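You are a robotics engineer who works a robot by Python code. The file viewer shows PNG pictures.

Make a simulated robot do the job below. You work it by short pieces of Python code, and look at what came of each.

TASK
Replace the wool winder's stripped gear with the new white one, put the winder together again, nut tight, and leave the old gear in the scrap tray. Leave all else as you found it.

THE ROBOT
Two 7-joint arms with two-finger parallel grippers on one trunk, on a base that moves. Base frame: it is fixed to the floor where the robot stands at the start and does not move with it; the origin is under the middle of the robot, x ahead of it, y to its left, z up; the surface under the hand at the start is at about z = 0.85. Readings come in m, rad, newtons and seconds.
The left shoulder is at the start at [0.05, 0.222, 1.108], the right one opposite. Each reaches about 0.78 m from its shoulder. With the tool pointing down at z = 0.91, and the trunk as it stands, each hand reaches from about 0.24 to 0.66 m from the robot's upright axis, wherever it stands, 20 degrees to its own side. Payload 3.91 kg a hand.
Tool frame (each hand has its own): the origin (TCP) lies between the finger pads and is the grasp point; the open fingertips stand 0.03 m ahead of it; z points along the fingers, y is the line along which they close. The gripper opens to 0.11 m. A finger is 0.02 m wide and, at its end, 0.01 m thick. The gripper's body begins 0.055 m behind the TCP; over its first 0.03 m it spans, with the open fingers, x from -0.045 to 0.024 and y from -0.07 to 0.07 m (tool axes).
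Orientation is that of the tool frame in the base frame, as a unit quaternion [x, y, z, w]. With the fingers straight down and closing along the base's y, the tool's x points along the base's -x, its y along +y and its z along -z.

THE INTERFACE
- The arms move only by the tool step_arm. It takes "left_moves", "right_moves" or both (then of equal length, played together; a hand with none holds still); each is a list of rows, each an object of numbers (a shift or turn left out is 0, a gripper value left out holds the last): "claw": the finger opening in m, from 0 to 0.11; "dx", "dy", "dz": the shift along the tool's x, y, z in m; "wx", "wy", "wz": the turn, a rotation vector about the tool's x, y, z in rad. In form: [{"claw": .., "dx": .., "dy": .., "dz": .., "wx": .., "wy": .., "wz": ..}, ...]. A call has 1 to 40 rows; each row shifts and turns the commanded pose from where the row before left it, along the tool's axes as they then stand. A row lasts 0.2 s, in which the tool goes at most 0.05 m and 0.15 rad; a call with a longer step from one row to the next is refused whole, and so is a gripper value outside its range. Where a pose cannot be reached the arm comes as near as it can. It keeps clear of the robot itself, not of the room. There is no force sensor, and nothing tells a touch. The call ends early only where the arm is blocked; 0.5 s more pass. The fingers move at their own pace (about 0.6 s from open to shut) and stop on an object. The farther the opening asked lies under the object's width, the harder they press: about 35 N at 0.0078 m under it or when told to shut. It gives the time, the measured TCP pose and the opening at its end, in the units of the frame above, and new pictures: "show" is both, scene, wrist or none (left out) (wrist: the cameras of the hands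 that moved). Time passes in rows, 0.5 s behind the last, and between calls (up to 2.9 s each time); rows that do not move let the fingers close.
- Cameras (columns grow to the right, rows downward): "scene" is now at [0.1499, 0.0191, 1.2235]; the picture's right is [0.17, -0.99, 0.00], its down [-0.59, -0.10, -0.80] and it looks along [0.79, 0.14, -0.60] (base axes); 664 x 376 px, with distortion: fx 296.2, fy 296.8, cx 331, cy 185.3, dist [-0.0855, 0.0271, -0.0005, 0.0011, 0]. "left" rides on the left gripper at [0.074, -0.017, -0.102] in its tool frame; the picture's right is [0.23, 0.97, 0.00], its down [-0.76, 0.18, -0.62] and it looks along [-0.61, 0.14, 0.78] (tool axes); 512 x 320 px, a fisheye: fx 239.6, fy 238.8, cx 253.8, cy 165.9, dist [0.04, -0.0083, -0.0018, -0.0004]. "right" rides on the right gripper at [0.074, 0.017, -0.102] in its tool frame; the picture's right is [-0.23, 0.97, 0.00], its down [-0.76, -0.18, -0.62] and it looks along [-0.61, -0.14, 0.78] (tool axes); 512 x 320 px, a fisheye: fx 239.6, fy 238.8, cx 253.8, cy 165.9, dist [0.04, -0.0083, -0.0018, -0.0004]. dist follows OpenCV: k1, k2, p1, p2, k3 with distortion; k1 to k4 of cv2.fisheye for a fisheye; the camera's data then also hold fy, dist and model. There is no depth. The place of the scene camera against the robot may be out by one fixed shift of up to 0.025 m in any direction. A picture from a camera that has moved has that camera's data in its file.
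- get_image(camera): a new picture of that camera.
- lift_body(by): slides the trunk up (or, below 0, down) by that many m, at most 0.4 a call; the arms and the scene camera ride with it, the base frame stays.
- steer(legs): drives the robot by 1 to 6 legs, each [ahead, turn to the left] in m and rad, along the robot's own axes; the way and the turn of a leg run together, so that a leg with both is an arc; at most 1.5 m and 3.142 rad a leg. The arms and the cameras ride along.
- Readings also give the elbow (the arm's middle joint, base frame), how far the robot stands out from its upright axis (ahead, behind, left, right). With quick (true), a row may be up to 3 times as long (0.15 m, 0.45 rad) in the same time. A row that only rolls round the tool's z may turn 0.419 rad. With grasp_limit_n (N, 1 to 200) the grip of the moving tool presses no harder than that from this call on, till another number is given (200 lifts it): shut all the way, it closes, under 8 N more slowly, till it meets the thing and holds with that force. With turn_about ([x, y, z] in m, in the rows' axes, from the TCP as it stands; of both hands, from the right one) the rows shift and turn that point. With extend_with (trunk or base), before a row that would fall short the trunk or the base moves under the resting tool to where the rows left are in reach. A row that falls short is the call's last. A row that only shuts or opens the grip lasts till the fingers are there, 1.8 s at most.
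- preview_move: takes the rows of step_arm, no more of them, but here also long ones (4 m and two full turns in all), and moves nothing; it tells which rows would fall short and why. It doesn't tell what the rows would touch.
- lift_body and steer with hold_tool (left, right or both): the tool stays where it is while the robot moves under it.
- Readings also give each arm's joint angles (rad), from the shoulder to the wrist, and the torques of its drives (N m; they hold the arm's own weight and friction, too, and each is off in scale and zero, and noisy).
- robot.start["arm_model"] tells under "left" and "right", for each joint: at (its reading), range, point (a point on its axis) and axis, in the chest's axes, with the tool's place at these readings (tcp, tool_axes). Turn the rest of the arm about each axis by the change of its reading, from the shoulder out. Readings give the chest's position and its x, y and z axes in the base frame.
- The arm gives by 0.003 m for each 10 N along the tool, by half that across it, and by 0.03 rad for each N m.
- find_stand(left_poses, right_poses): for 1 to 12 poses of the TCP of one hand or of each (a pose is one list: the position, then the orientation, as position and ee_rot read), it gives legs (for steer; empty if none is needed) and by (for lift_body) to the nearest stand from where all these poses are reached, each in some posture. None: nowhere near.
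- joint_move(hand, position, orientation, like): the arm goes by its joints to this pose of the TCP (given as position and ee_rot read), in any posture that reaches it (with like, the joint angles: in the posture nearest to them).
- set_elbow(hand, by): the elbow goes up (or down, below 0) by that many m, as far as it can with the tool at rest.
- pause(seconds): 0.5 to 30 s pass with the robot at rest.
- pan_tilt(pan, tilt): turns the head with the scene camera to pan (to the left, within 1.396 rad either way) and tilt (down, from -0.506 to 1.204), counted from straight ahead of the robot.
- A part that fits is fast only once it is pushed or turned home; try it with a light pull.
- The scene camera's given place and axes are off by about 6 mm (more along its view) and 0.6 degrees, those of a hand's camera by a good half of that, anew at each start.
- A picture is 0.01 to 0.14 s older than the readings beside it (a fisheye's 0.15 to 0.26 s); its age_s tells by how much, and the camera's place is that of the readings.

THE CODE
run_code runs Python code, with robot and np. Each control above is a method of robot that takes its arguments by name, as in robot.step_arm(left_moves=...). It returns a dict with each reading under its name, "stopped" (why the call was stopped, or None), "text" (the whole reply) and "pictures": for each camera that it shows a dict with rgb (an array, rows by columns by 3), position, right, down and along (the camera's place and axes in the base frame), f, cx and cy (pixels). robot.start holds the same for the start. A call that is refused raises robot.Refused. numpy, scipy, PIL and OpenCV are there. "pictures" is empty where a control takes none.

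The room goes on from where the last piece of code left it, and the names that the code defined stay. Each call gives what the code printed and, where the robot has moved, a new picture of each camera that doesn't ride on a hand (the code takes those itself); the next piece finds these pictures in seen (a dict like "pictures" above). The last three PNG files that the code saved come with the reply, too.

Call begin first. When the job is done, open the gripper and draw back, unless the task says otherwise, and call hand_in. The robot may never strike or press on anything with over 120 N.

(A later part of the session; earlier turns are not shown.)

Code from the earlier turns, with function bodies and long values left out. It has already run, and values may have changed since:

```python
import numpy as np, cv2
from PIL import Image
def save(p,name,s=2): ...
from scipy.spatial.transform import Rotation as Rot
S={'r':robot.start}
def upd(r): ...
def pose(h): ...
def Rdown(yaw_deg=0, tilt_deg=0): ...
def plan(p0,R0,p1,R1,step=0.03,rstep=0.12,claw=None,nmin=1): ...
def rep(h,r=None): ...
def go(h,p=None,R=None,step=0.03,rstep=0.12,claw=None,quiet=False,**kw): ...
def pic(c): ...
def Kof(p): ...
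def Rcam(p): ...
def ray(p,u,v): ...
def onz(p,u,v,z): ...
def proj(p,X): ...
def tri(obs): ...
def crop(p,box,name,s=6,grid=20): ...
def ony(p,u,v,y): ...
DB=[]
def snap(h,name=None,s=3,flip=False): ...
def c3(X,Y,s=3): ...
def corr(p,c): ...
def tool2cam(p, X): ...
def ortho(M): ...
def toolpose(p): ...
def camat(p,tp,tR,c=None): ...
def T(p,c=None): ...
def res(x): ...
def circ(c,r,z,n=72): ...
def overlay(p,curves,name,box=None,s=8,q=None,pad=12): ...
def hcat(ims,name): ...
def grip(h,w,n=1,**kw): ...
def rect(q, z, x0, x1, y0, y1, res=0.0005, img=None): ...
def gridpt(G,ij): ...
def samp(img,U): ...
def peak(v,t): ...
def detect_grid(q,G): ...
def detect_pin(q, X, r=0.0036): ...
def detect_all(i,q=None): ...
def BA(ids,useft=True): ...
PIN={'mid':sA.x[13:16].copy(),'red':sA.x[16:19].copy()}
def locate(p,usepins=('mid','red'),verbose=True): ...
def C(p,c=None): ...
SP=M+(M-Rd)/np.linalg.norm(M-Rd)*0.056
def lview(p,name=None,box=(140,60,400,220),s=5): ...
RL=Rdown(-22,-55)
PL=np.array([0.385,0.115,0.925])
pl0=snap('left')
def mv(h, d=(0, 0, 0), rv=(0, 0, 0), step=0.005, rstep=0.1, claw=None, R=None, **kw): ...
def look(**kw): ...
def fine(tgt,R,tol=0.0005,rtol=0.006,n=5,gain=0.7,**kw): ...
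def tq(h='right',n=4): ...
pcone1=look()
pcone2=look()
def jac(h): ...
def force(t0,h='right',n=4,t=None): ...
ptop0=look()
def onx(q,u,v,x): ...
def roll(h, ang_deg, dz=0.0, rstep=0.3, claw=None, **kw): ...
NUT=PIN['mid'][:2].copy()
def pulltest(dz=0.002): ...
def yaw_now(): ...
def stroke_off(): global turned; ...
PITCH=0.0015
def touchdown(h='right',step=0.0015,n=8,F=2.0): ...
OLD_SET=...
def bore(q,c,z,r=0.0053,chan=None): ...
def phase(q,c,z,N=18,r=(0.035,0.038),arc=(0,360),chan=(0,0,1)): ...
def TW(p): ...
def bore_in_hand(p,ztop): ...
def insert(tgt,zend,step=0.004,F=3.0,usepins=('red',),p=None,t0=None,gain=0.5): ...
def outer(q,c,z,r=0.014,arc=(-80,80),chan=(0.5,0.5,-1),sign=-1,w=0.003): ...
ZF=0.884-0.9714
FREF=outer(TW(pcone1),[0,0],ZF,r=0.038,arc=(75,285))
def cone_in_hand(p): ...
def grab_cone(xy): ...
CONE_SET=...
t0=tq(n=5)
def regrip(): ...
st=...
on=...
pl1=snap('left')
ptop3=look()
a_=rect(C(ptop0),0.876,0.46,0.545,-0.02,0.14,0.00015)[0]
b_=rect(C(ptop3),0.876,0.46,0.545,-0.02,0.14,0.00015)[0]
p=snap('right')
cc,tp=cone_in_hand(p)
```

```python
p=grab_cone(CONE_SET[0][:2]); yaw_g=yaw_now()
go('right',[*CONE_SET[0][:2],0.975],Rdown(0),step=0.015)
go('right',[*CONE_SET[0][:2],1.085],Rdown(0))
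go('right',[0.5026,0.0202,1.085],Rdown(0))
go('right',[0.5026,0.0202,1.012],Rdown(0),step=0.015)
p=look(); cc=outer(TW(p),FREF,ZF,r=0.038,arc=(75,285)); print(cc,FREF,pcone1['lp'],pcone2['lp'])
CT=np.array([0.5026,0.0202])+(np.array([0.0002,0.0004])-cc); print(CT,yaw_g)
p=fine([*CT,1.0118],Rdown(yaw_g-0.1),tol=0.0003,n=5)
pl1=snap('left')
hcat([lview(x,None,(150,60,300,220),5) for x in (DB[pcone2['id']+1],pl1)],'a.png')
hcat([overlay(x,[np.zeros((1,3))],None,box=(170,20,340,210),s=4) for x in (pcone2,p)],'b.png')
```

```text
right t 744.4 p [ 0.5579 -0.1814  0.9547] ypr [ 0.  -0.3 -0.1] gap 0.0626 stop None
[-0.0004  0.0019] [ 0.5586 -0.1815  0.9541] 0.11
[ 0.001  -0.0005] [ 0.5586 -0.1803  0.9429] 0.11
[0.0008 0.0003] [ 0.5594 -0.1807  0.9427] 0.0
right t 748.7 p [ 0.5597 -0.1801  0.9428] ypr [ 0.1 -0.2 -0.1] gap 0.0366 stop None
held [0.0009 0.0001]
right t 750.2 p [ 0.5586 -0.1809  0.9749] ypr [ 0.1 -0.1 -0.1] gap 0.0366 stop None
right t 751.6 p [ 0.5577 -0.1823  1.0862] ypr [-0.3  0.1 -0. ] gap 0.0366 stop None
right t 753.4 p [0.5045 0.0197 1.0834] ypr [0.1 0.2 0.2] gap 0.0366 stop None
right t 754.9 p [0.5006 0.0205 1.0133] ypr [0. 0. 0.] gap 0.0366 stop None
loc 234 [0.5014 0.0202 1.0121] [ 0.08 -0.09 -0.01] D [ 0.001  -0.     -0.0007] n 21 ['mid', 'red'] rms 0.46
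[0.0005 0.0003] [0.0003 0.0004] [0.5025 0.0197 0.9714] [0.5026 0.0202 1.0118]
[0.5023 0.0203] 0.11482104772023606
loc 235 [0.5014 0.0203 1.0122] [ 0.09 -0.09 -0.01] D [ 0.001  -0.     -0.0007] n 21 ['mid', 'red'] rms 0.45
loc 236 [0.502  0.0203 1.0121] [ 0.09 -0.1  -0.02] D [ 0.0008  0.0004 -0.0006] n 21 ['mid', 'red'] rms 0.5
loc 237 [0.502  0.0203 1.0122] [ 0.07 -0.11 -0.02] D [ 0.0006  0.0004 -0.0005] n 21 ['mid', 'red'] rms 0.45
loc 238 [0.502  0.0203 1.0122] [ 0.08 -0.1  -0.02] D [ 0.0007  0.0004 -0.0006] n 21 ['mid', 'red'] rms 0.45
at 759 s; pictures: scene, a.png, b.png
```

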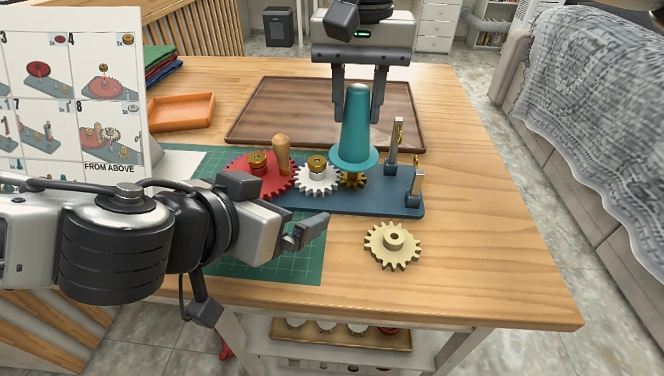

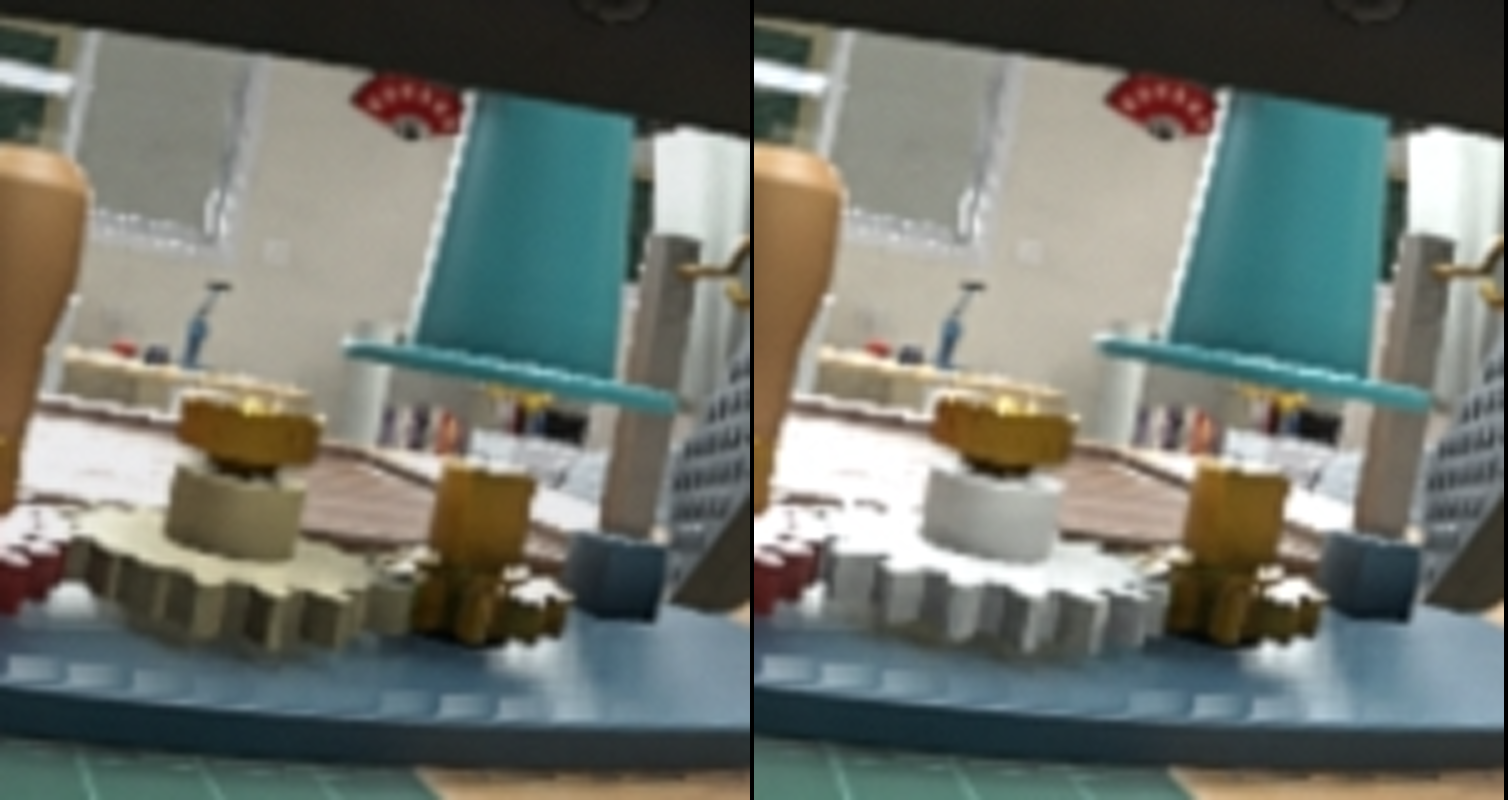

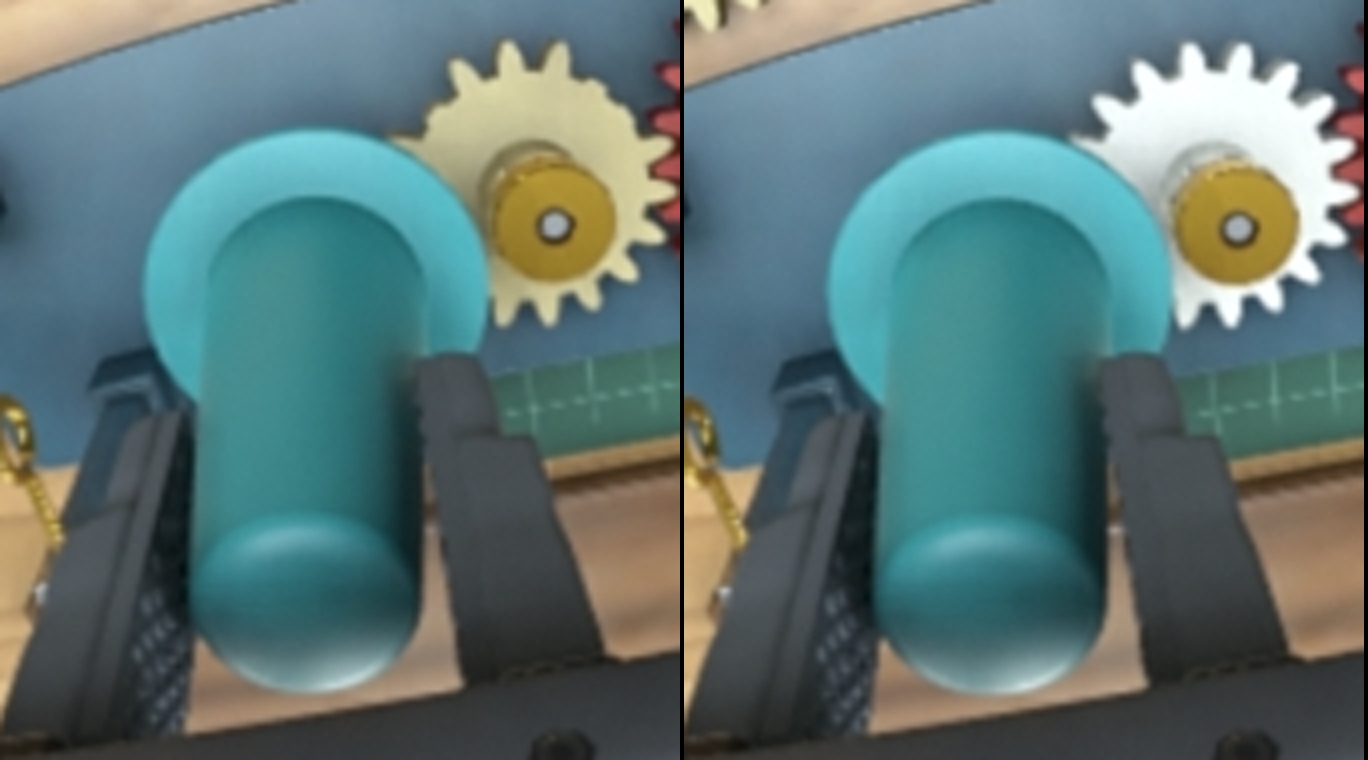

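```python
t0=tq(n=5)
p,hit=insert(CT,0.9695,step=0.0035,F=3.0,usepins=('mid','red'),p=p,t0=t0,gain=0.4)
pl1=snap('left')
hcat([lview(x,None,(150,60,300,220),5) for x in (pl0,pl1)],'a.png')
hcat([overlay(x,[np.zeros((1,3))],None,box=(170,20,340,210),s=4) for x in (pcone1,p)],'b.png')
```

```text
[0.5026 0.0204 1.0083] [-0.51 -0.4  -0.18] 0.0
[0.5027 0.0204 1.0049] [-0.12 -0.2  -0.33] 0.0
[0.5025 0.0205 1.0011] [-0.52 -0.39 -0.63] -0.01
[0.5022 0.0207 0.9977] [-0.   -0.47 -0.2 ] -0.04
[0.5024 0.0198 0.995 ] [-0.19  0.33 -0.34] -0.02
[0.5022 0.0203 0.9906] [ 0.76 -0.47  0.1 ] -0.0
[0.5021 0.0203 0.988 ] [-0.17  0.28 -0.07] -0.01
[0.5017 0.0203 0.9832] [ 0.18  0.88 -0.59] -0.0
[0.5027 0.02   0.9803] [ 0.81  1.13 -0.2 ] 0.01
[0.5018 0.02   0.977 ] [0.02 0.53 0.07] -0.02
[0.5029 0.0202 0.9733] [ 1.35  1.18 -0.14] -0.02
[0.5023 0.0203 0.9709] [1.06 0.19 2.44] -0.02
[0.5022 0.0203 0.9709] [1.32 1.38 4.92] -0.0
at 790 s; pictures: scene, a.png, b.png
```

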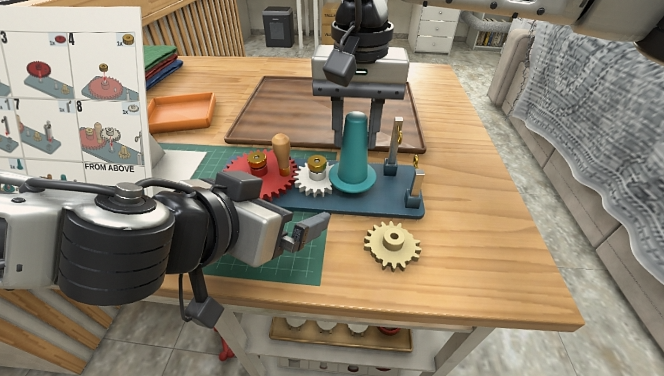

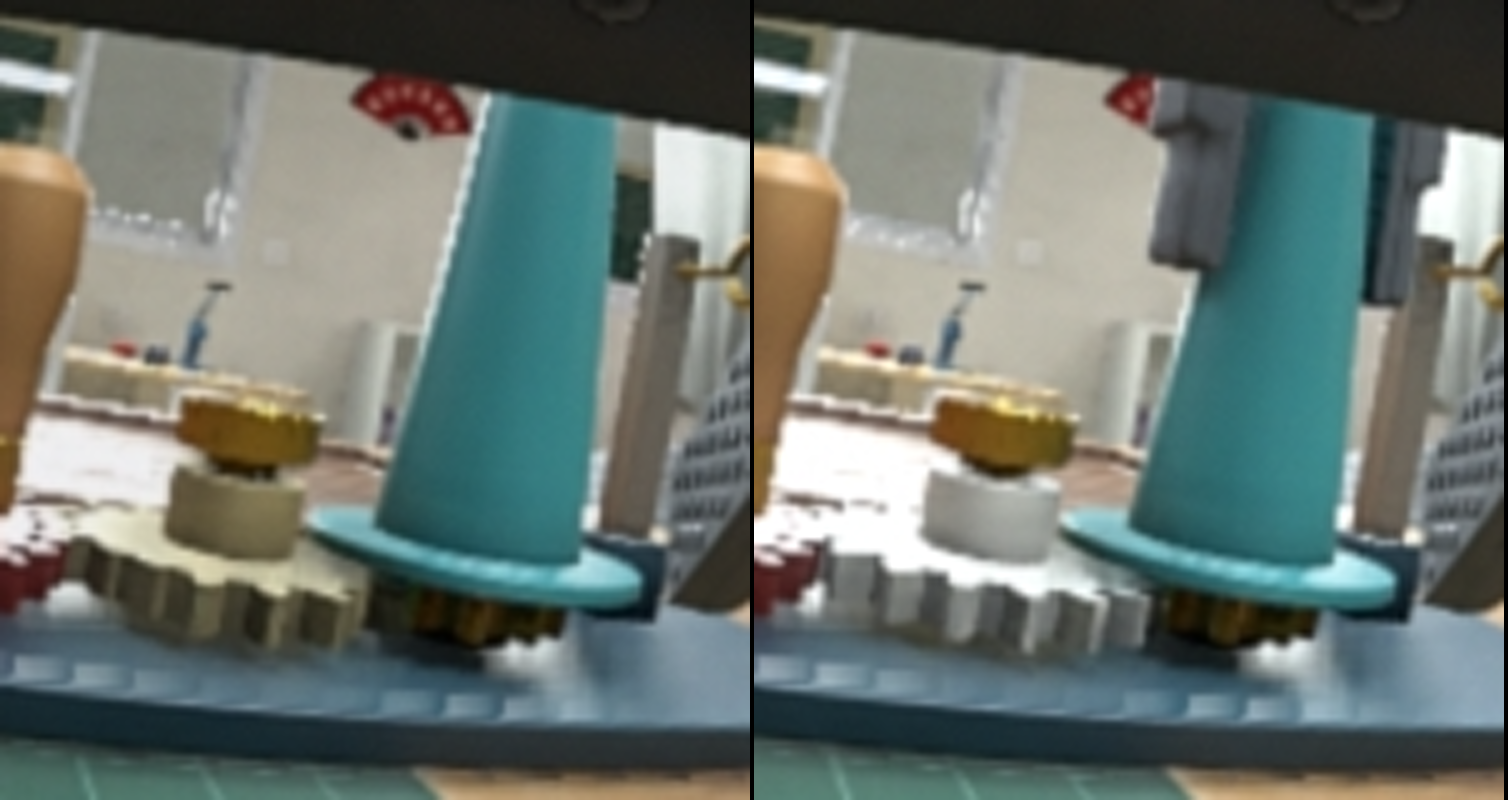

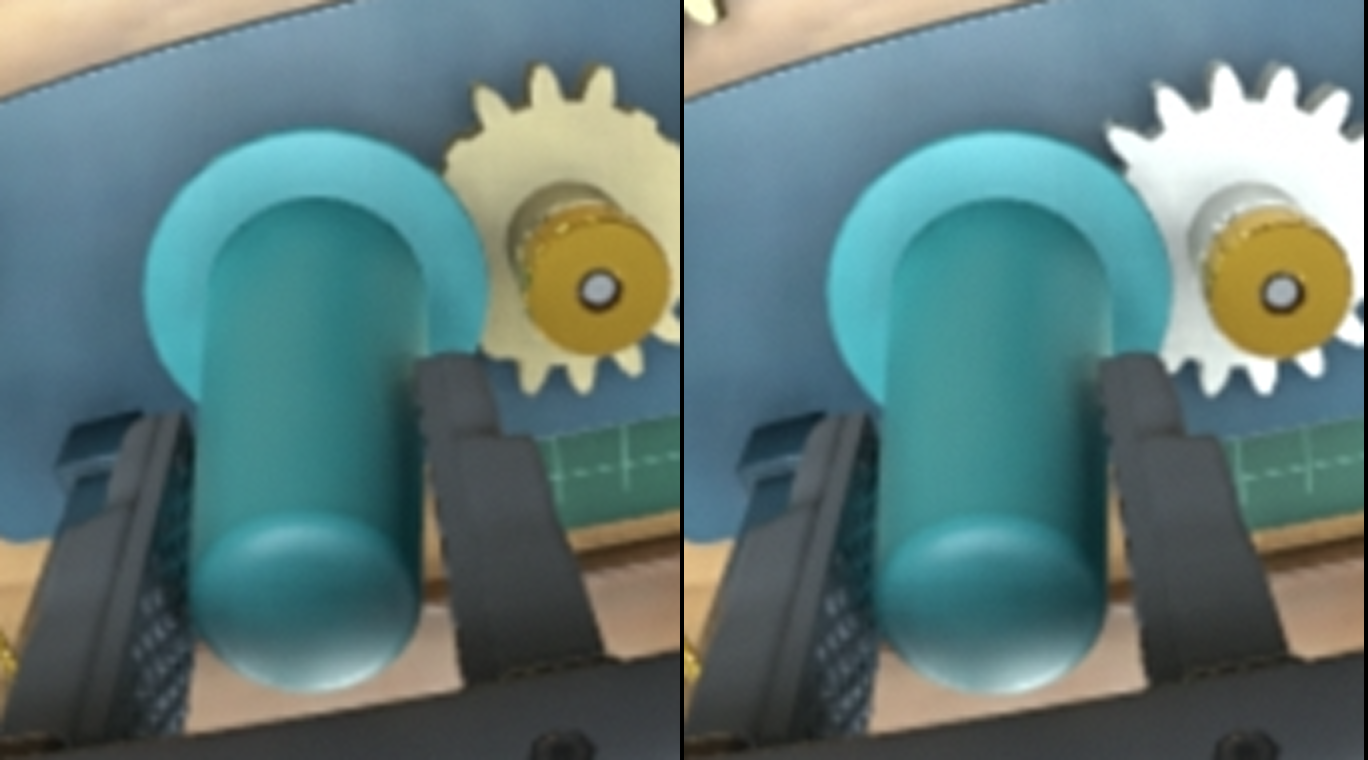

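```python
mv('right',[0,0,-0.002],step=0.001); p=look(); print(force(t0,n=3))
mv('right',[0,0,0.003],step=0.001); pa=look(); print(force(t0,n=3))
def phases(p):
    q=C(p); return [round(float(phase(q,NUT,0.876,arc=(100,200),chan=(1,0,0))[0]),1), round(float(phase(q,PIN['red'],0.876,N=30,r=(0.060,0.063),arc=(185,245),chan=(1,0,-1))[0]),1)]
print(phases(pa))
for k in range(2):
    roll('right',-7,rstep=0.04); t=tq(n=2); pb=look(verbose=False); print(t[6],phases(pb))
roll('right',14,rstep=0.04); t=tq(n=2); pc=look(verbose=False); print(t[6],phases(pc))
Image.fromarray(np.vstack([rect(C(x),0.876,0.45,0.545,0.02,0.22,0.00025)[0] for x in (pa,pb,pc)])).save('a.png')
```

```text
loc 254 [0.502  0.0205 0.971 ] [ 0.03 -0.31 -0.23] D [ 0.0002 -0.0003  0.0004] n 19 ['mid'] rms 0.48
[ 1.75 -1.16 10.8  -0.52  0.32 -0.  ]
loc 255 [0.5019 0.0204 0.9713] [ 0.06 -0.23 -0.1 ] D [ 0.0007  0.0001 -0.0004] n 19 ['mid', 'red'] rms 0.42
[ 0.91  0.76  3.42 -0.15  0.08 -0.  ]
[0.9, -5.4]
0.0 [1.6, -5.7]
0.1 [2.9, 5.9]
0.01 [2.8, -5.4]
at 805 s; pictures: scene, a.png
```

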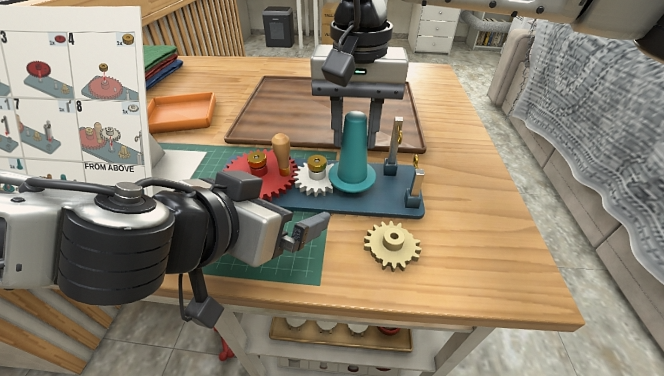

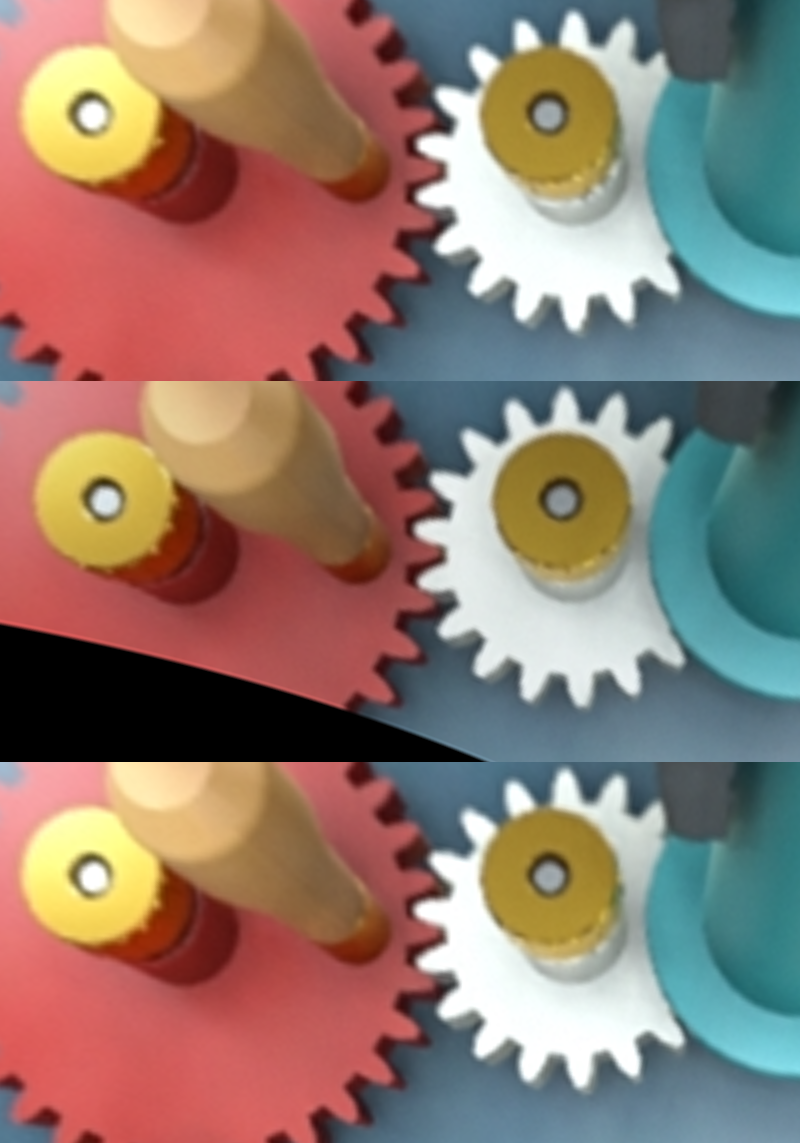

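```python
def phases(p):
    q=C(p); return [round(float(phase(q,NUT,0.876,arc=(140,200),chan=(1,0,0))[0]),1), round(float(phase(q,PIN['red'],0.876,N=30,r=(0.060,0.063),arc=(216,252),chan=(1,0,-1))[0]),1)]
mv('right',[0,0,0.0007]); print(phases(pa),phases(pc))
tot=0
for k in range(7):
    roll('right',4,rstep=0.04); tot+=4; t=tq(n=3); pb=look(verbose=False); print(tot,t[6],phases(pb))
    if abs(t[6])>0.2: break
Image.fromarray(np.vstack([rect(C(x),0.876,0.45,0.545,0.02,0.22,0.00025)[0] for x in (pc,pb)])).save('a.png')
```

```text
[0.8, -5.9] [3.0, -5.8]
4 0.0 [1.5, -5.9]
8 0.01 [-0.0, -5.8]
12 -0.01 [-1.7, -5.9]
16 -0.03 [-3.5, -5.2]
20 -0.03 [-6.1, -3.8]
24 -0.02 [-8.8, -2.1]
28 -0.02 [8.5, -0.5]
at 824 s; pictures: scene, a.png
```

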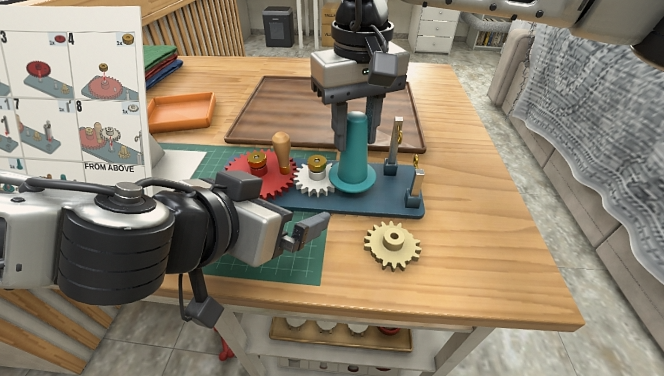

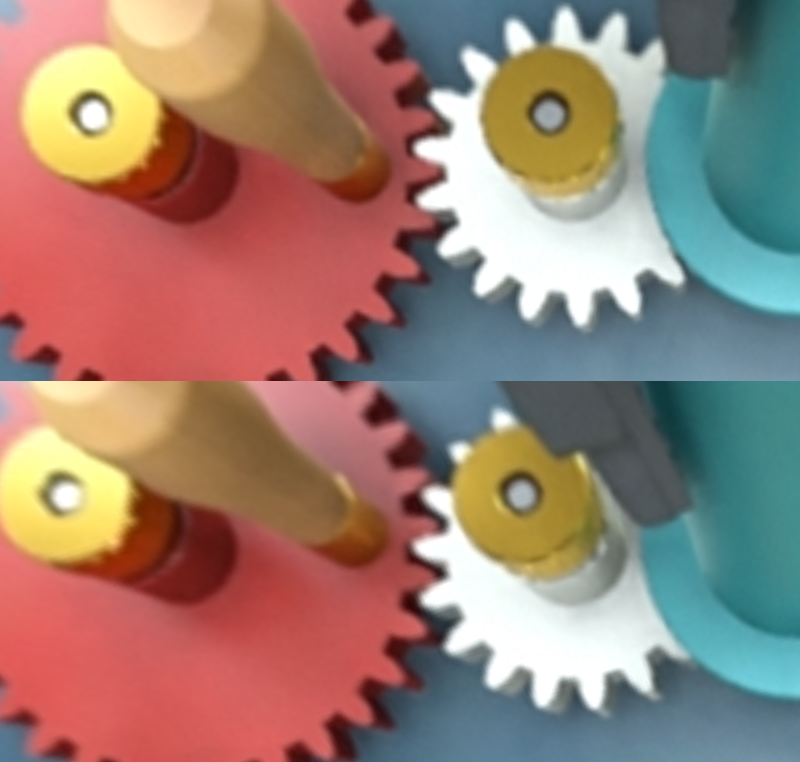

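```python
roll('right',-40,rstep=0.06); roll('right',12,rstep=0.06)
t0=tq(n=3)
mv('right',[0,0,-0.002],step=0.001); p=look(); print(force(t0,n=3),phases(p))
mv('right',[0,0,0.001])
grip('right',0.058)
mv('right',[0,0,0.03],step=0.008); mv('right',[0,0,0.05],step=0.02)
pl1=snap('left'); p=look()
hcat([lview(x,None,(150,60,340,200),4) for x in (pl0,pl1)],'a.png')
```

```text
loc 266 [0.5024 0.0204 0.9713] [ 0.22 -0.17 -0.2 ] D [ 0.0003 -0.0001 -0.0001] n 20 ['mid', 'red'] rms 0.49
[ 0.77  1.15  3.7  -0.18  0.21  0.02] [1.5, -4.6]
right t 833.0 p [0.5038 0.0205 0.9701] ypr [ 0.3 -0.1 -0.2] gap 0.0582 stop None
loc 268 [0.5018 0.02   1.0493] [ 0.19 -0.1  -0.23] D [ 0.0008 -0.0001 -0.0004] n 19 ['mid', 'red'] rms 0.48
at 836 s; pictures: scene, a.png
```

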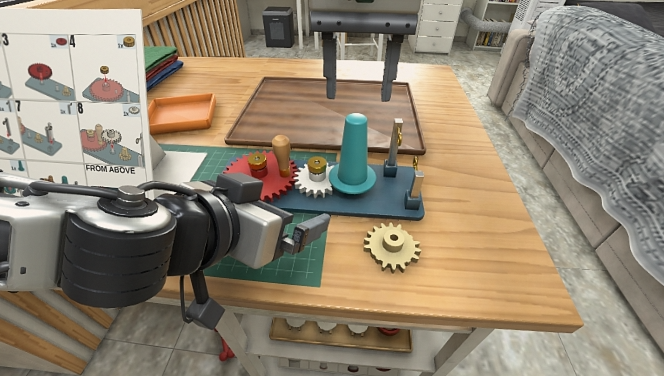

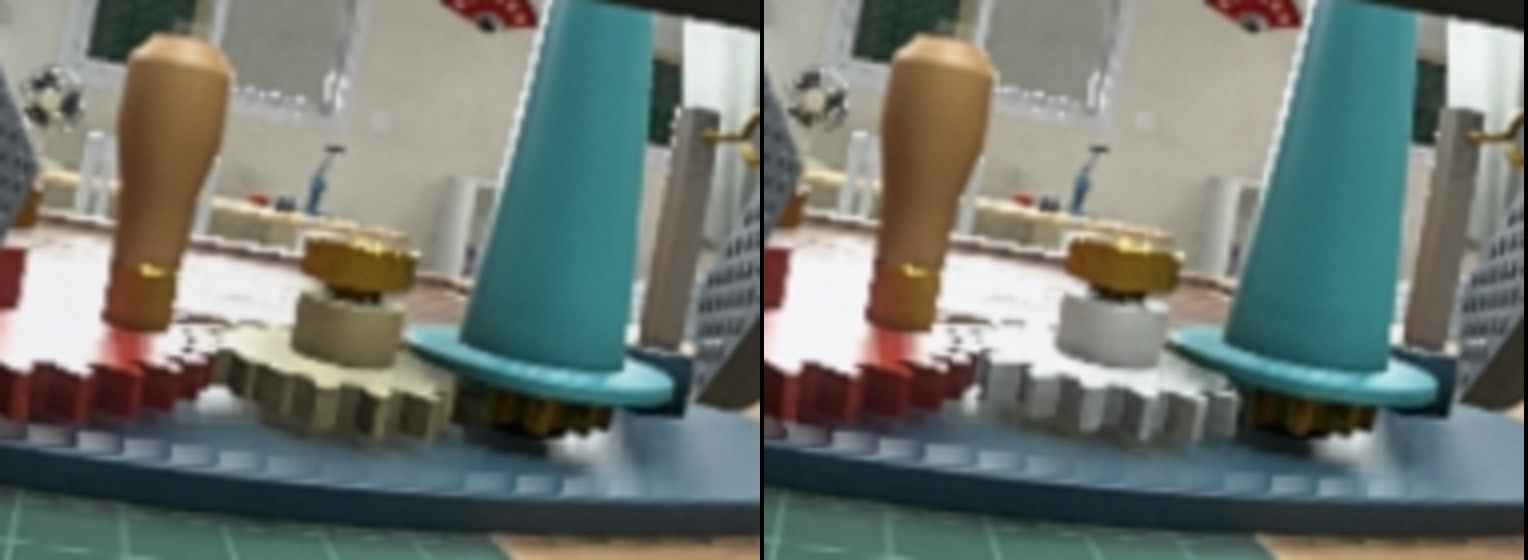

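```python
go('left',PL+[-0.03,0.025,0.05],RL)
go('left',[0.29,0.26,1.08],Rdown(-10,-30))
go('left',[0.17,0.42,1.13],Rdown(20,0)); print(S['r']['left_joint angles'],S['r']['left_elbow'])
go('right',[0.41,-0.04,1.05],Rdown(-60)); 
go('right',[0.40,-0.04,1.0],Rdown(-125),claw=0.055)
pb=snap('right'); q=C(pb); OG=bore(q,OLD_SET[0][:2],0.876); print(OG)
overlay(pb,[circ(OG,0.0055,0.876),circ(OG,0.04,0.86)],'a.png',s=6)
RO=Rdown(-125,28); tg=np.array([OG[0],OG[1],0.871])-RO.apply([0,0,0.0225]); print(tg)
p0,R0=pose('right')
print(robot.preview_move(right_moves=plan(p0,R0,tg+[0,0,0.05],RO)+plan(tg+[0,0,0.05],RO,tg,RO))['text'])
# the drop pose, seen from a base turned on by dh
for dh in (45,55):
    Rz=Rot.from_euler('z',-dh,degrees=True)
    for az in (70,85):
        tt=Rz.apply([0.70,0.385,0.892]); Rr=Rz*Rdown(az-180,28)
        print(dh,az,robot.preview_move(right_moves=plan(p0,R0,tt+[0,0,0.06],Rr,0.05,0.15)+plan(tt+[0,0,0.06],Rr,tt,Rr))['text'][:150])
```

```text
left t 837.2 p [0.3559 0.1391 0.974 ] ypr [-21.4 -54.9  -0.3] gap 0.1098 stop None
left t 838.8 p [0.2919 0.2579 1.0794] ypr [-10.  -30.3  -0.3] gap 0.1098 stop None
left t 840.6 p [0.1712 0.4203 1.1307] ypr [20.  -0.2 -0. ] gap 0.1098 stop None
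[2.658, 1.286, -2.021, 1.998, 2.096, -1.99, 0.759] [-0.0746, 0.5091, 1.1946]
right t 842.9 p [ 0.4114 -0.0402  1.0497] ypr [-60.3   0.1   0.2] gap 0.0582 stop None
right t 845.4 p [ 0.3991 -0.0397  0.9993] ypr [-124.8    0.2    0.2] gap 0.0554 stop None
[ 0.3908 -0.0407  0.0051]
[ 0.3847 -0.0494  0.8909]
every row is in reach
45 70 every row is in reach
45 85 every row is in reach
55 70 every row is in reach
55 85 every row is in reach
at 846 s; pictures: scene, a.png
```

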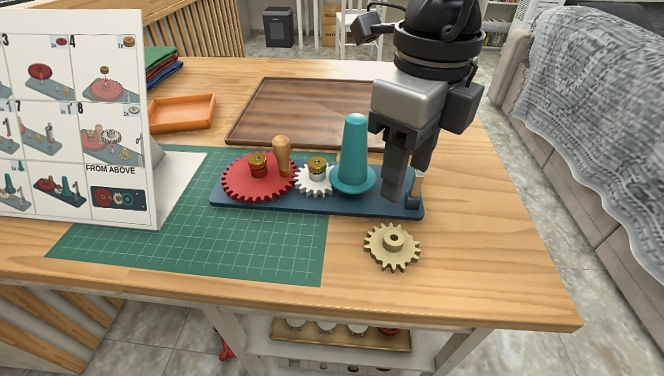

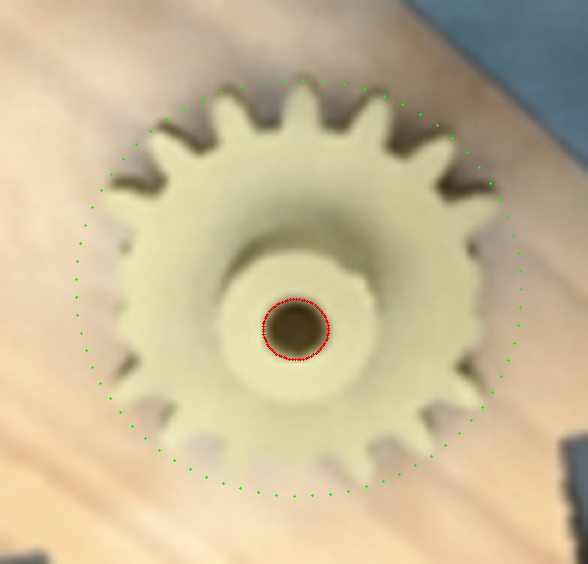

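```python
tg=tg+[0,0,0.001]
go('right',tg+[-0.01,-0.012,0.08],RO,claw=0.05)
go('right',tg+[0,0,0.02],RO,step=0.015); print(S['r']['right_joint angles'],S['r']['right_elbow'])
p=snap('right'); bb=bore(C(p),OG,0.876); tp=toolpose(p)[0]; print(bb,tp)
t0=tq(n=3)
mv('right',np.r_[tg[:2]+bb[:2]-OG[:2],tg[2]]-tp); print(force(t0,n=3))
p1=snap('right')
grip('right',0.0,grasp_limit_n=35)
mv('right',[0,0,0.03],step=0.01); p2=snap('right')
hcat([overlay(x,[np.zeros((1,3))],None,box=(170,50,340,200),s=4) for x in (p1,p2)],'a.png')
```

```text
right t 847.3 p [ 0.3766 -0.061   0.9755] ypr [-125.4   25.9   -0.3] gap 0.0503 stop None
right t 848.8 p [ 0.384  -0.0486  0.9107] ypr [-124.9   27.6    0.1] gap 0.0503 stop None
[1.82, 1.206, -1.967, 2.496, -1.988, 1.038, 0.787] [0.3324, -0.4043, 1.1263]
[ 0.3905 -0.0415  0.0054] [ 0.384  -0.0493  0.9112]
[ 1.25  2.84 -1.05 -0.37  0.15 -0.04]
right t 855.0 p [ 0.3849 -0.0485  0.8928] ypr [-124.9   27.7    0.2] gap 0.0268 stop None
at 857 s; pictures: scene, a.png
```

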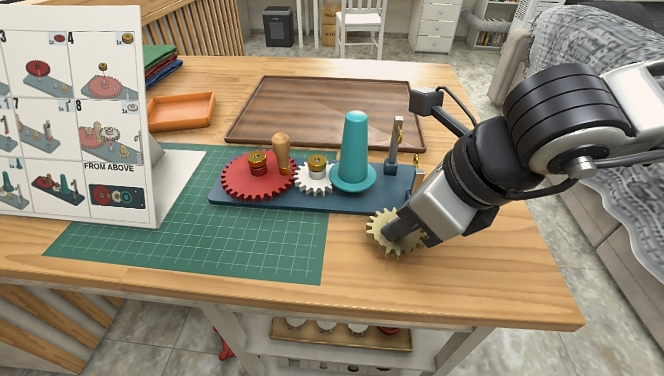

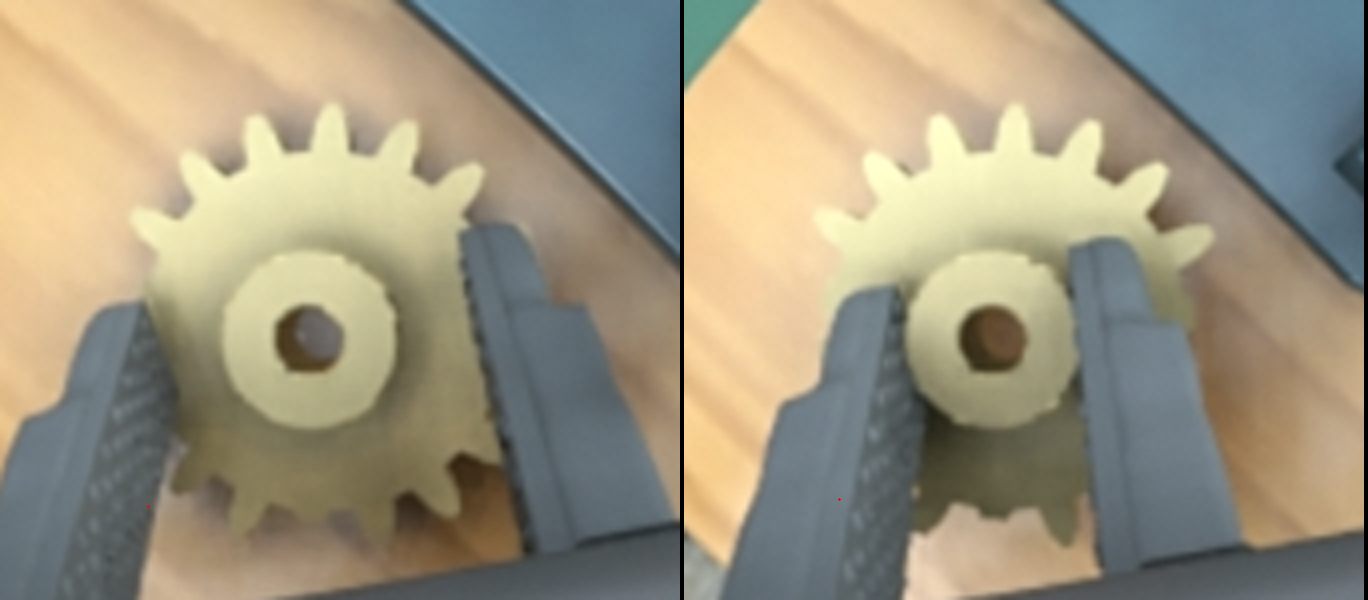

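```python
go('right',[0.40,-0.06,0.99],RO,step=0.02)
go('right',[0.46,-0.16,1.06],Rdown(-150,28))
go('right',[0.53,-0.40,1.07],Rdown(-188,28)); print(S['r']['right_joint angles'],S['r']['right_elbow'],S['r']['left_elbow'])
if S['r']['right_elbow'][2]>1.10 and np.linalg.norm(pose('right')[0]-[0.53,-0.40,1.07])<0.01:
    r=upd(robot.steer(legs=[[0,0.84]])); print(r['stopped'],r['text'])
    r=upd(robot.pan_tilt(pan=-0.75,tilt=0.55))
    snap('right','a.png')
```

```text
right t 857.8 p [ 0.4029 -0.059   0.9913] ypr [-125.    28.    -0.6] gap 0.0268 stop None
right t 859.3 p [ 0.4583 -0.1618  1.0605] ypr [-150.3   28.1    0.3] gap 0.0268 stop None
right t 861.5 p [ 0.5303 -0.3997  1.0703] ypr [172.1  27.8  -0.1] gap 0.0268 stop None
[2.089, 1.703, -1.566, 1.787, -1.784, 1.674, 0.501] [0.2096, -0.4781, 1.0954] [-0.0754, 0.5086, 1.1931]
at 861 s; pictures: scene
```

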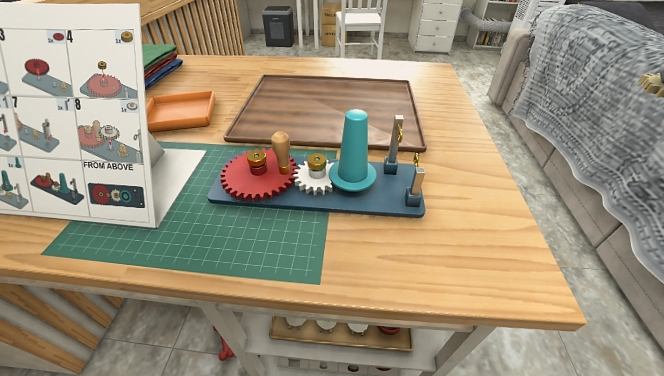

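```python
r=upd(robot.set_elbow(hand='right',by=0.04)); print(r['right_elbow'],r['right_joint angles'])
r=upd(robot.steer(legs=[[0,0.84]])); print(r['stopped'],r['text'])
r=upd(robot.pan_tilt(pan=-0.75,tilt=0.55))
snap('right','a.png');
```

```text
[0.1911, -0.4827, 1.1319] [1.321, 1.756, -0.932, 1.796, -1.684, 1.522, 0.525]
None clock: 866.1
left_position: [-0.2028, 0.4067, 1.1314]
left_ee_rot: [-0.564, 0.826, 0.002, 0.0]
left_finger_gap: 0.1098
left_joint angles: [2.672, 1.285, -2.04, 2.004, 2.094, -1.983, 0.757]
left_joint torques: [5.29, -7.33, 5.29, -2.64, 0.1, -0.04, 0.03]
left_elbow: [-0.4292, 0.278, 1.1926]
right_position: [0.6516, 0.134, 1.07]
right_ee_rot: [0.909, 0.338, 0.228, -0.087]
right_finger_gap: 0.0268
right_joint angles: [1.321, 1.763, -0.937, 1.803, -1.684, 1.511, 0.529]
right_joint torques: [4.84, 3.73, 6.3, -0.98, -0.18, -0.53, -0.01]
right_elbow: [0.4899, -0.1752, 1.1326]
trunk travel left (down, up): [-0.352, 0.13]
robot x, y, heading: [-0.0008, -0.0008, 1.198]
stands out: [0.393, 0.293, 0.569, 0.605]
chest position: [0.0005, -0.0011, 1.1099]
chest axes: [[0.3632, 0.9317, 0.0], [-0.9317, 0.3632, 0.0003], [0.0003, -0.0001, 1.0]]
head pan, tilt: [-0.248, 0.75]
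at 868 s; pictures: scene, a.png
```

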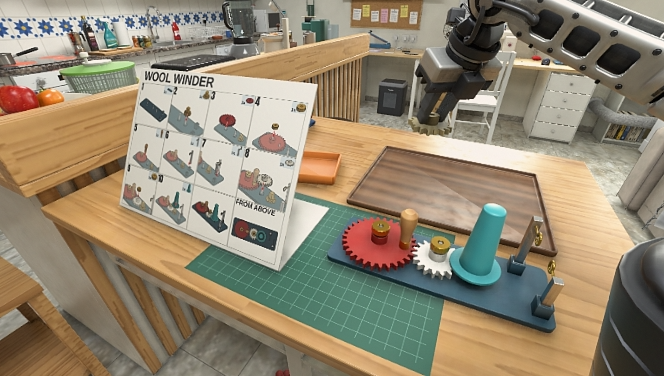

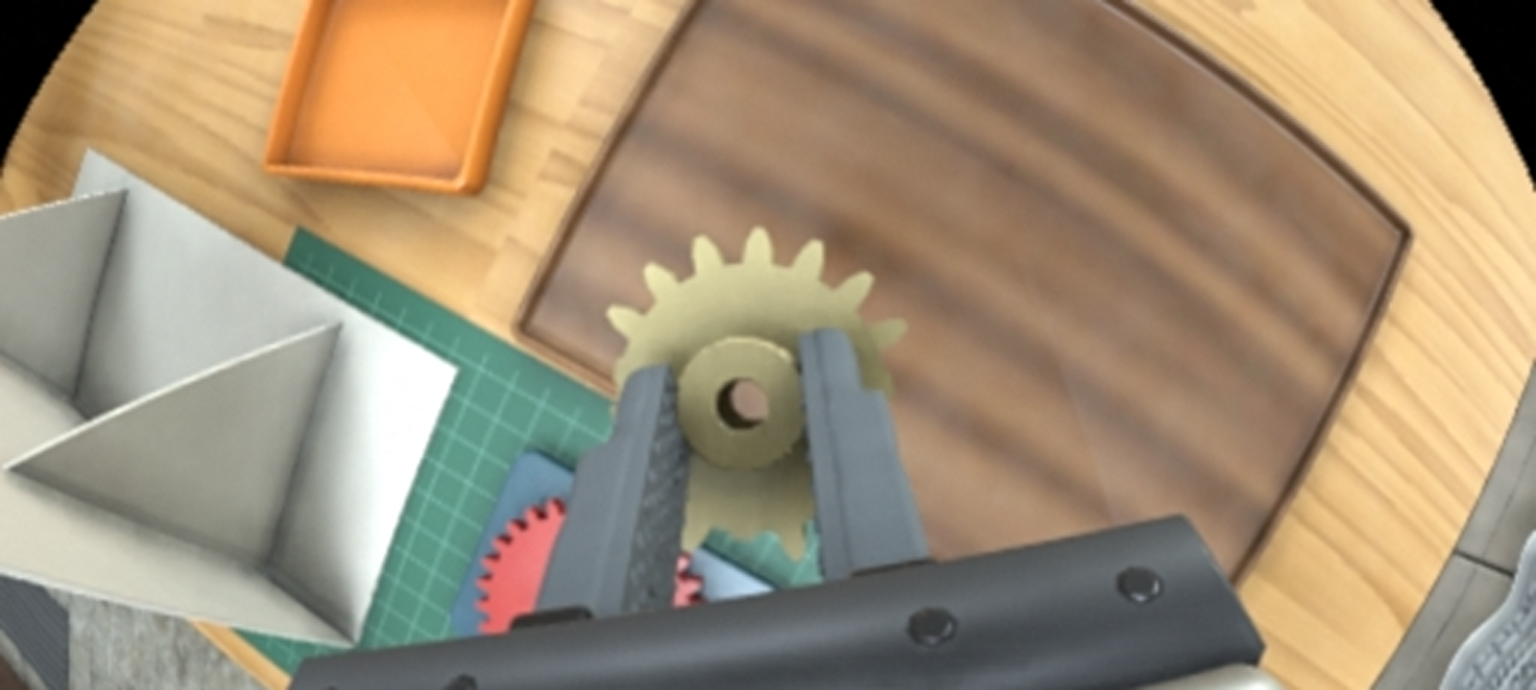

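```python
pa=DB[-1]
go('right',[0.715,0.25,1.0],Rdown(-105,28)); print(S['r']['right_joint angles'],S['r']['right_elbow'])
pb=snap('right','a.png')
def clear():
    e=np.array(S['r']['right_elbow']); p,R=pose('right'); w=p-R.apply([0,0,0.19])
    def d(a,b,c): 
        t=np.clip(np.dot(c-a,b-a)/np.dot(b-a,b-a),0,1); return round(float(np.linalg.norm(a+t*(b-a)-c)),3)
    print('sheet',d(e,w,np.array([0.54,0.30,1.12])),d(p,w,np.array([0.54,0.30,1.12])),'cone',d(e,w,np.array([0.5026,0.02,0.988])),'elbow',e)
clear()
sc=snap('scene'); print(onz(sc,277,271,0.85),ony(sc,319,84,onz(sc,277,271,0.85)[1]))
```

```text
right t 869.4 p [0.7162 0.2507 0.9999] ypr [-104.8   28.1   -0.1] gap 0.0268 stop None
[1.271, 1.332, -0.958, 1.164, -1.611, 1.368, -0.321] [0.5226, -0.0569, 1.0944]
sheet 0.21 0.192 cone 0.131 elbow [ 0.5226 -0.0569  1.0944]
[0.3945 0.3236 0.85  ] [0.5611 0.3236 1.1256]
at 870 s; pictures: scene, a.png
```

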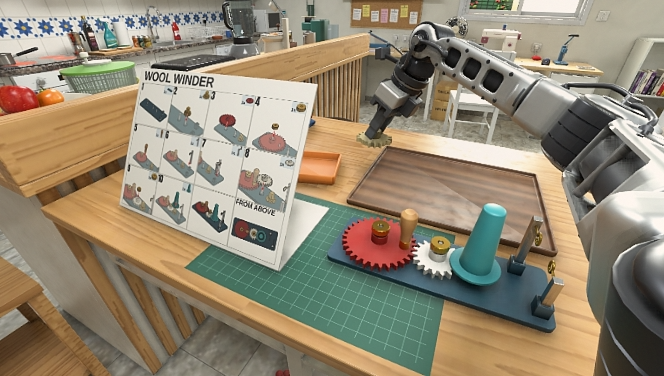

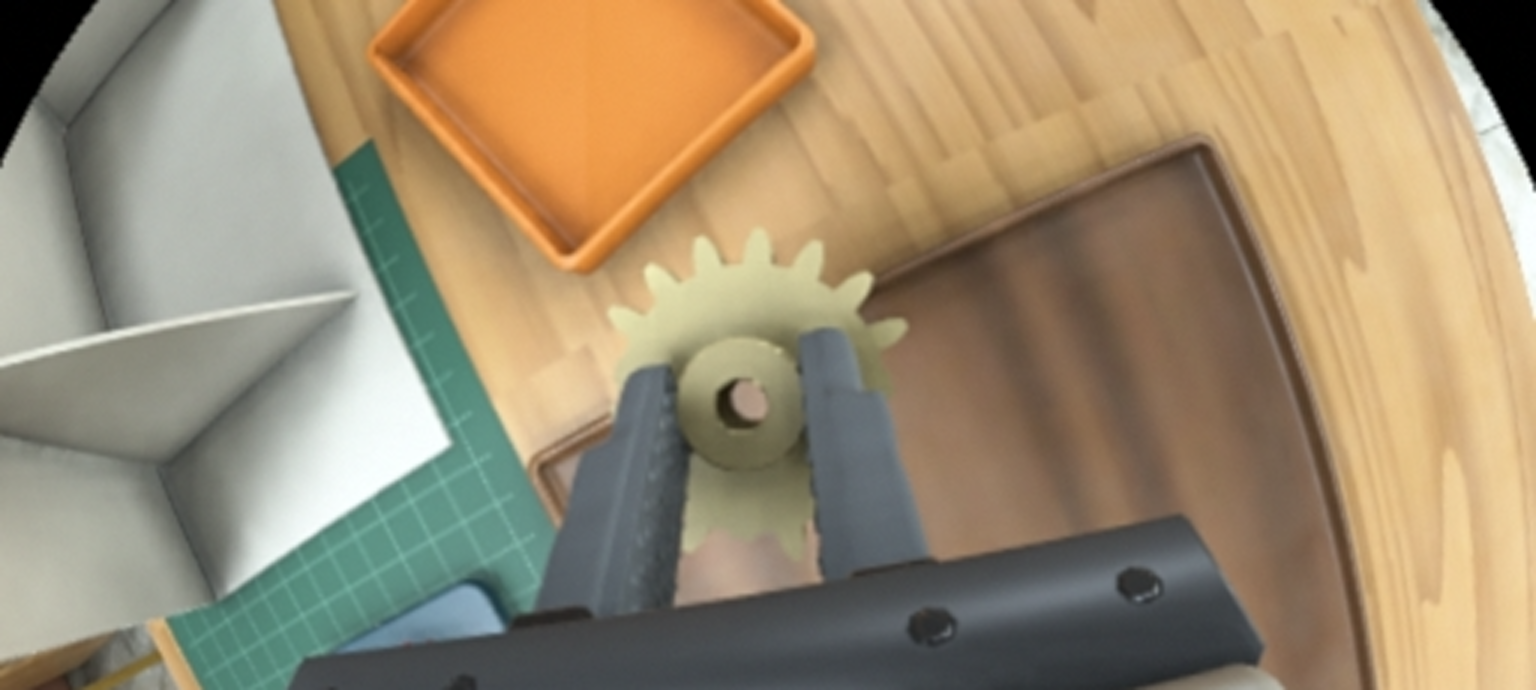

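```python
A=tri([(C(pa),*c3(474,190)),(C(pb),*c3(578,268))]); B=tri([(C(pa),*c3(267,168)),(C(pb),*c3(371,55))]); print(A,B)
zr=0.875
A=onz(C(pb),*c3(578,268),zr); B=onz(C(pb),*c3(371,55),zr); D=onz(C(pb),*c3(813,45),zr); print(A,B,D)
cen=(B+D)/2; print('centre',cen)
RD=Rdown(-102,28)
tgt=np.r_[cen[:2]-(B-A)[:2]/np.linalg.norm((B-A)[:2])*0.012,0]-RD.apply([0,0,0.0225])*[1,1,0]; print(tgt)
p0,R0=pose('right')
print(robot.preview_move(right_moves=plan(p0,R0,tgt+[0,0,0.95],RD)+plan(tgt+[0,0,0.95],RD,tgt+[0,0,0.893],RD))['text'])
go('right',[0.71,0.32,0.97],RD); clear(); print(S['r']['right_joint angles'])
pc=snap('right','a.png')
```

```text
(array([0.6661, 0.3379, 0.8567]), [0.0003, 0.0003]) (array([0.6275, 0.4737, 0.8715]), [0.0001, 0.0001])
[0.6709 0.3329 0.875 ] [0.6291 0.4706 0.875 ] [0.7857 0.3672 0.875 ]
centre [0.7074 0.4189 0.875 ]
[0.7087 0.3971 0.    ]
every row is in reach
right t 871.9 p [0.7102 0.3184 0.9709] ypr [-102.3   27.8   -0.2] gap 0.0268 stop None
sheet 0.163 0.164 cone 0.095 elbow [0.518  0.0053 1.0804]
[1.307, 1.11, -0.981, 0.958, -1.695, 1.335, -0.379]
at 872 s; pictures: scene, a.png
```

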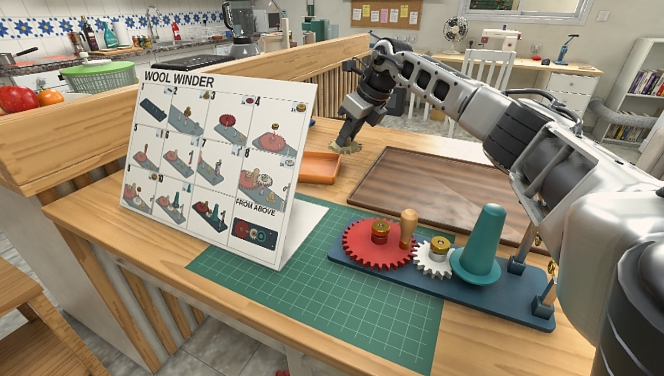

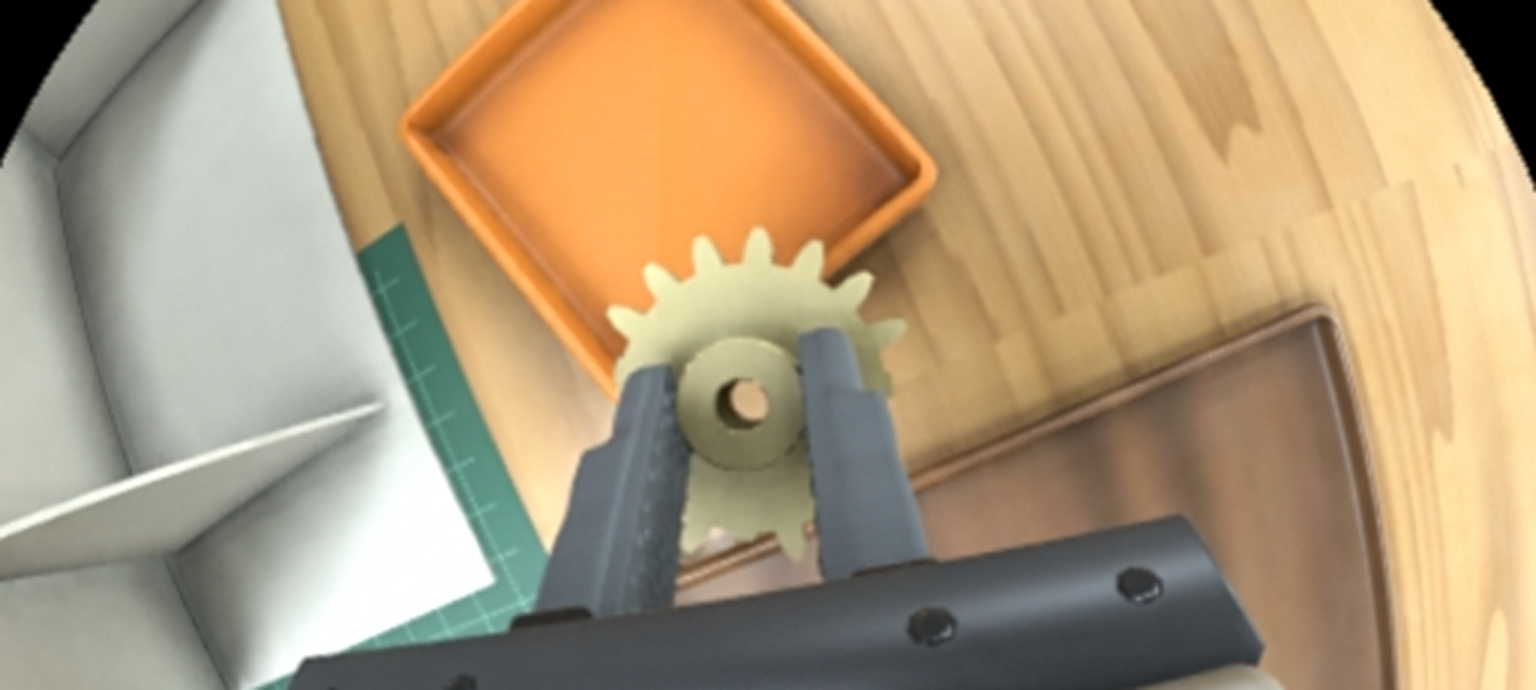

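```python
r=upd(robot.set_elbow(hand='right',by=0.06)); clear(); print(r['right_joint angles'])
go('right',tgt+[0,-0.035,0.95],RD,step=0.015); clear()
go('right',tgt+[0,0,0.935],RD,step=0.015); clear(); print(S['r']['right_joint angles'])
pc=snap('right'); tp,tR=toolpose(pc); gc=tp+tR.apply([0,0,0.0225]); print(gc)
overlay(pc,[circ(gc,0.04,0.865),np.array([A,B,D])],'a.png',box=(80,0,440,230),s=4);
```

```text
sheet 0.164 0.165 cone 0.155 elbow [0.5188 0.0006 1.1407]
[1.862, 1.133, -1.946, 0.955, -1.216, 1.1, -0.408]
right t 875.5 p [0.7076 0.3633 0.9494] ypr [-101.9   28.1    0.3] gap 0.0268 stop None
sheet 0.131 0.15 cone 0.149 elbow [0.5099 0.0521 1.133 ]
right t 876.5 p [0.7076 0.3978 0.9346] ypr [-101.9   28.1    0.1] gap 0.0268 stop None
sheet 0.101 0.15 cone 0.156 elbow [0.4889 0.101  1.1202]
[1.644, 0.796, -1.864, 0.497, -1.087, 1.07, -0.548]
[0.7096 0.4076 0.9144]
at 877 s; pictures: scene, a.png
```

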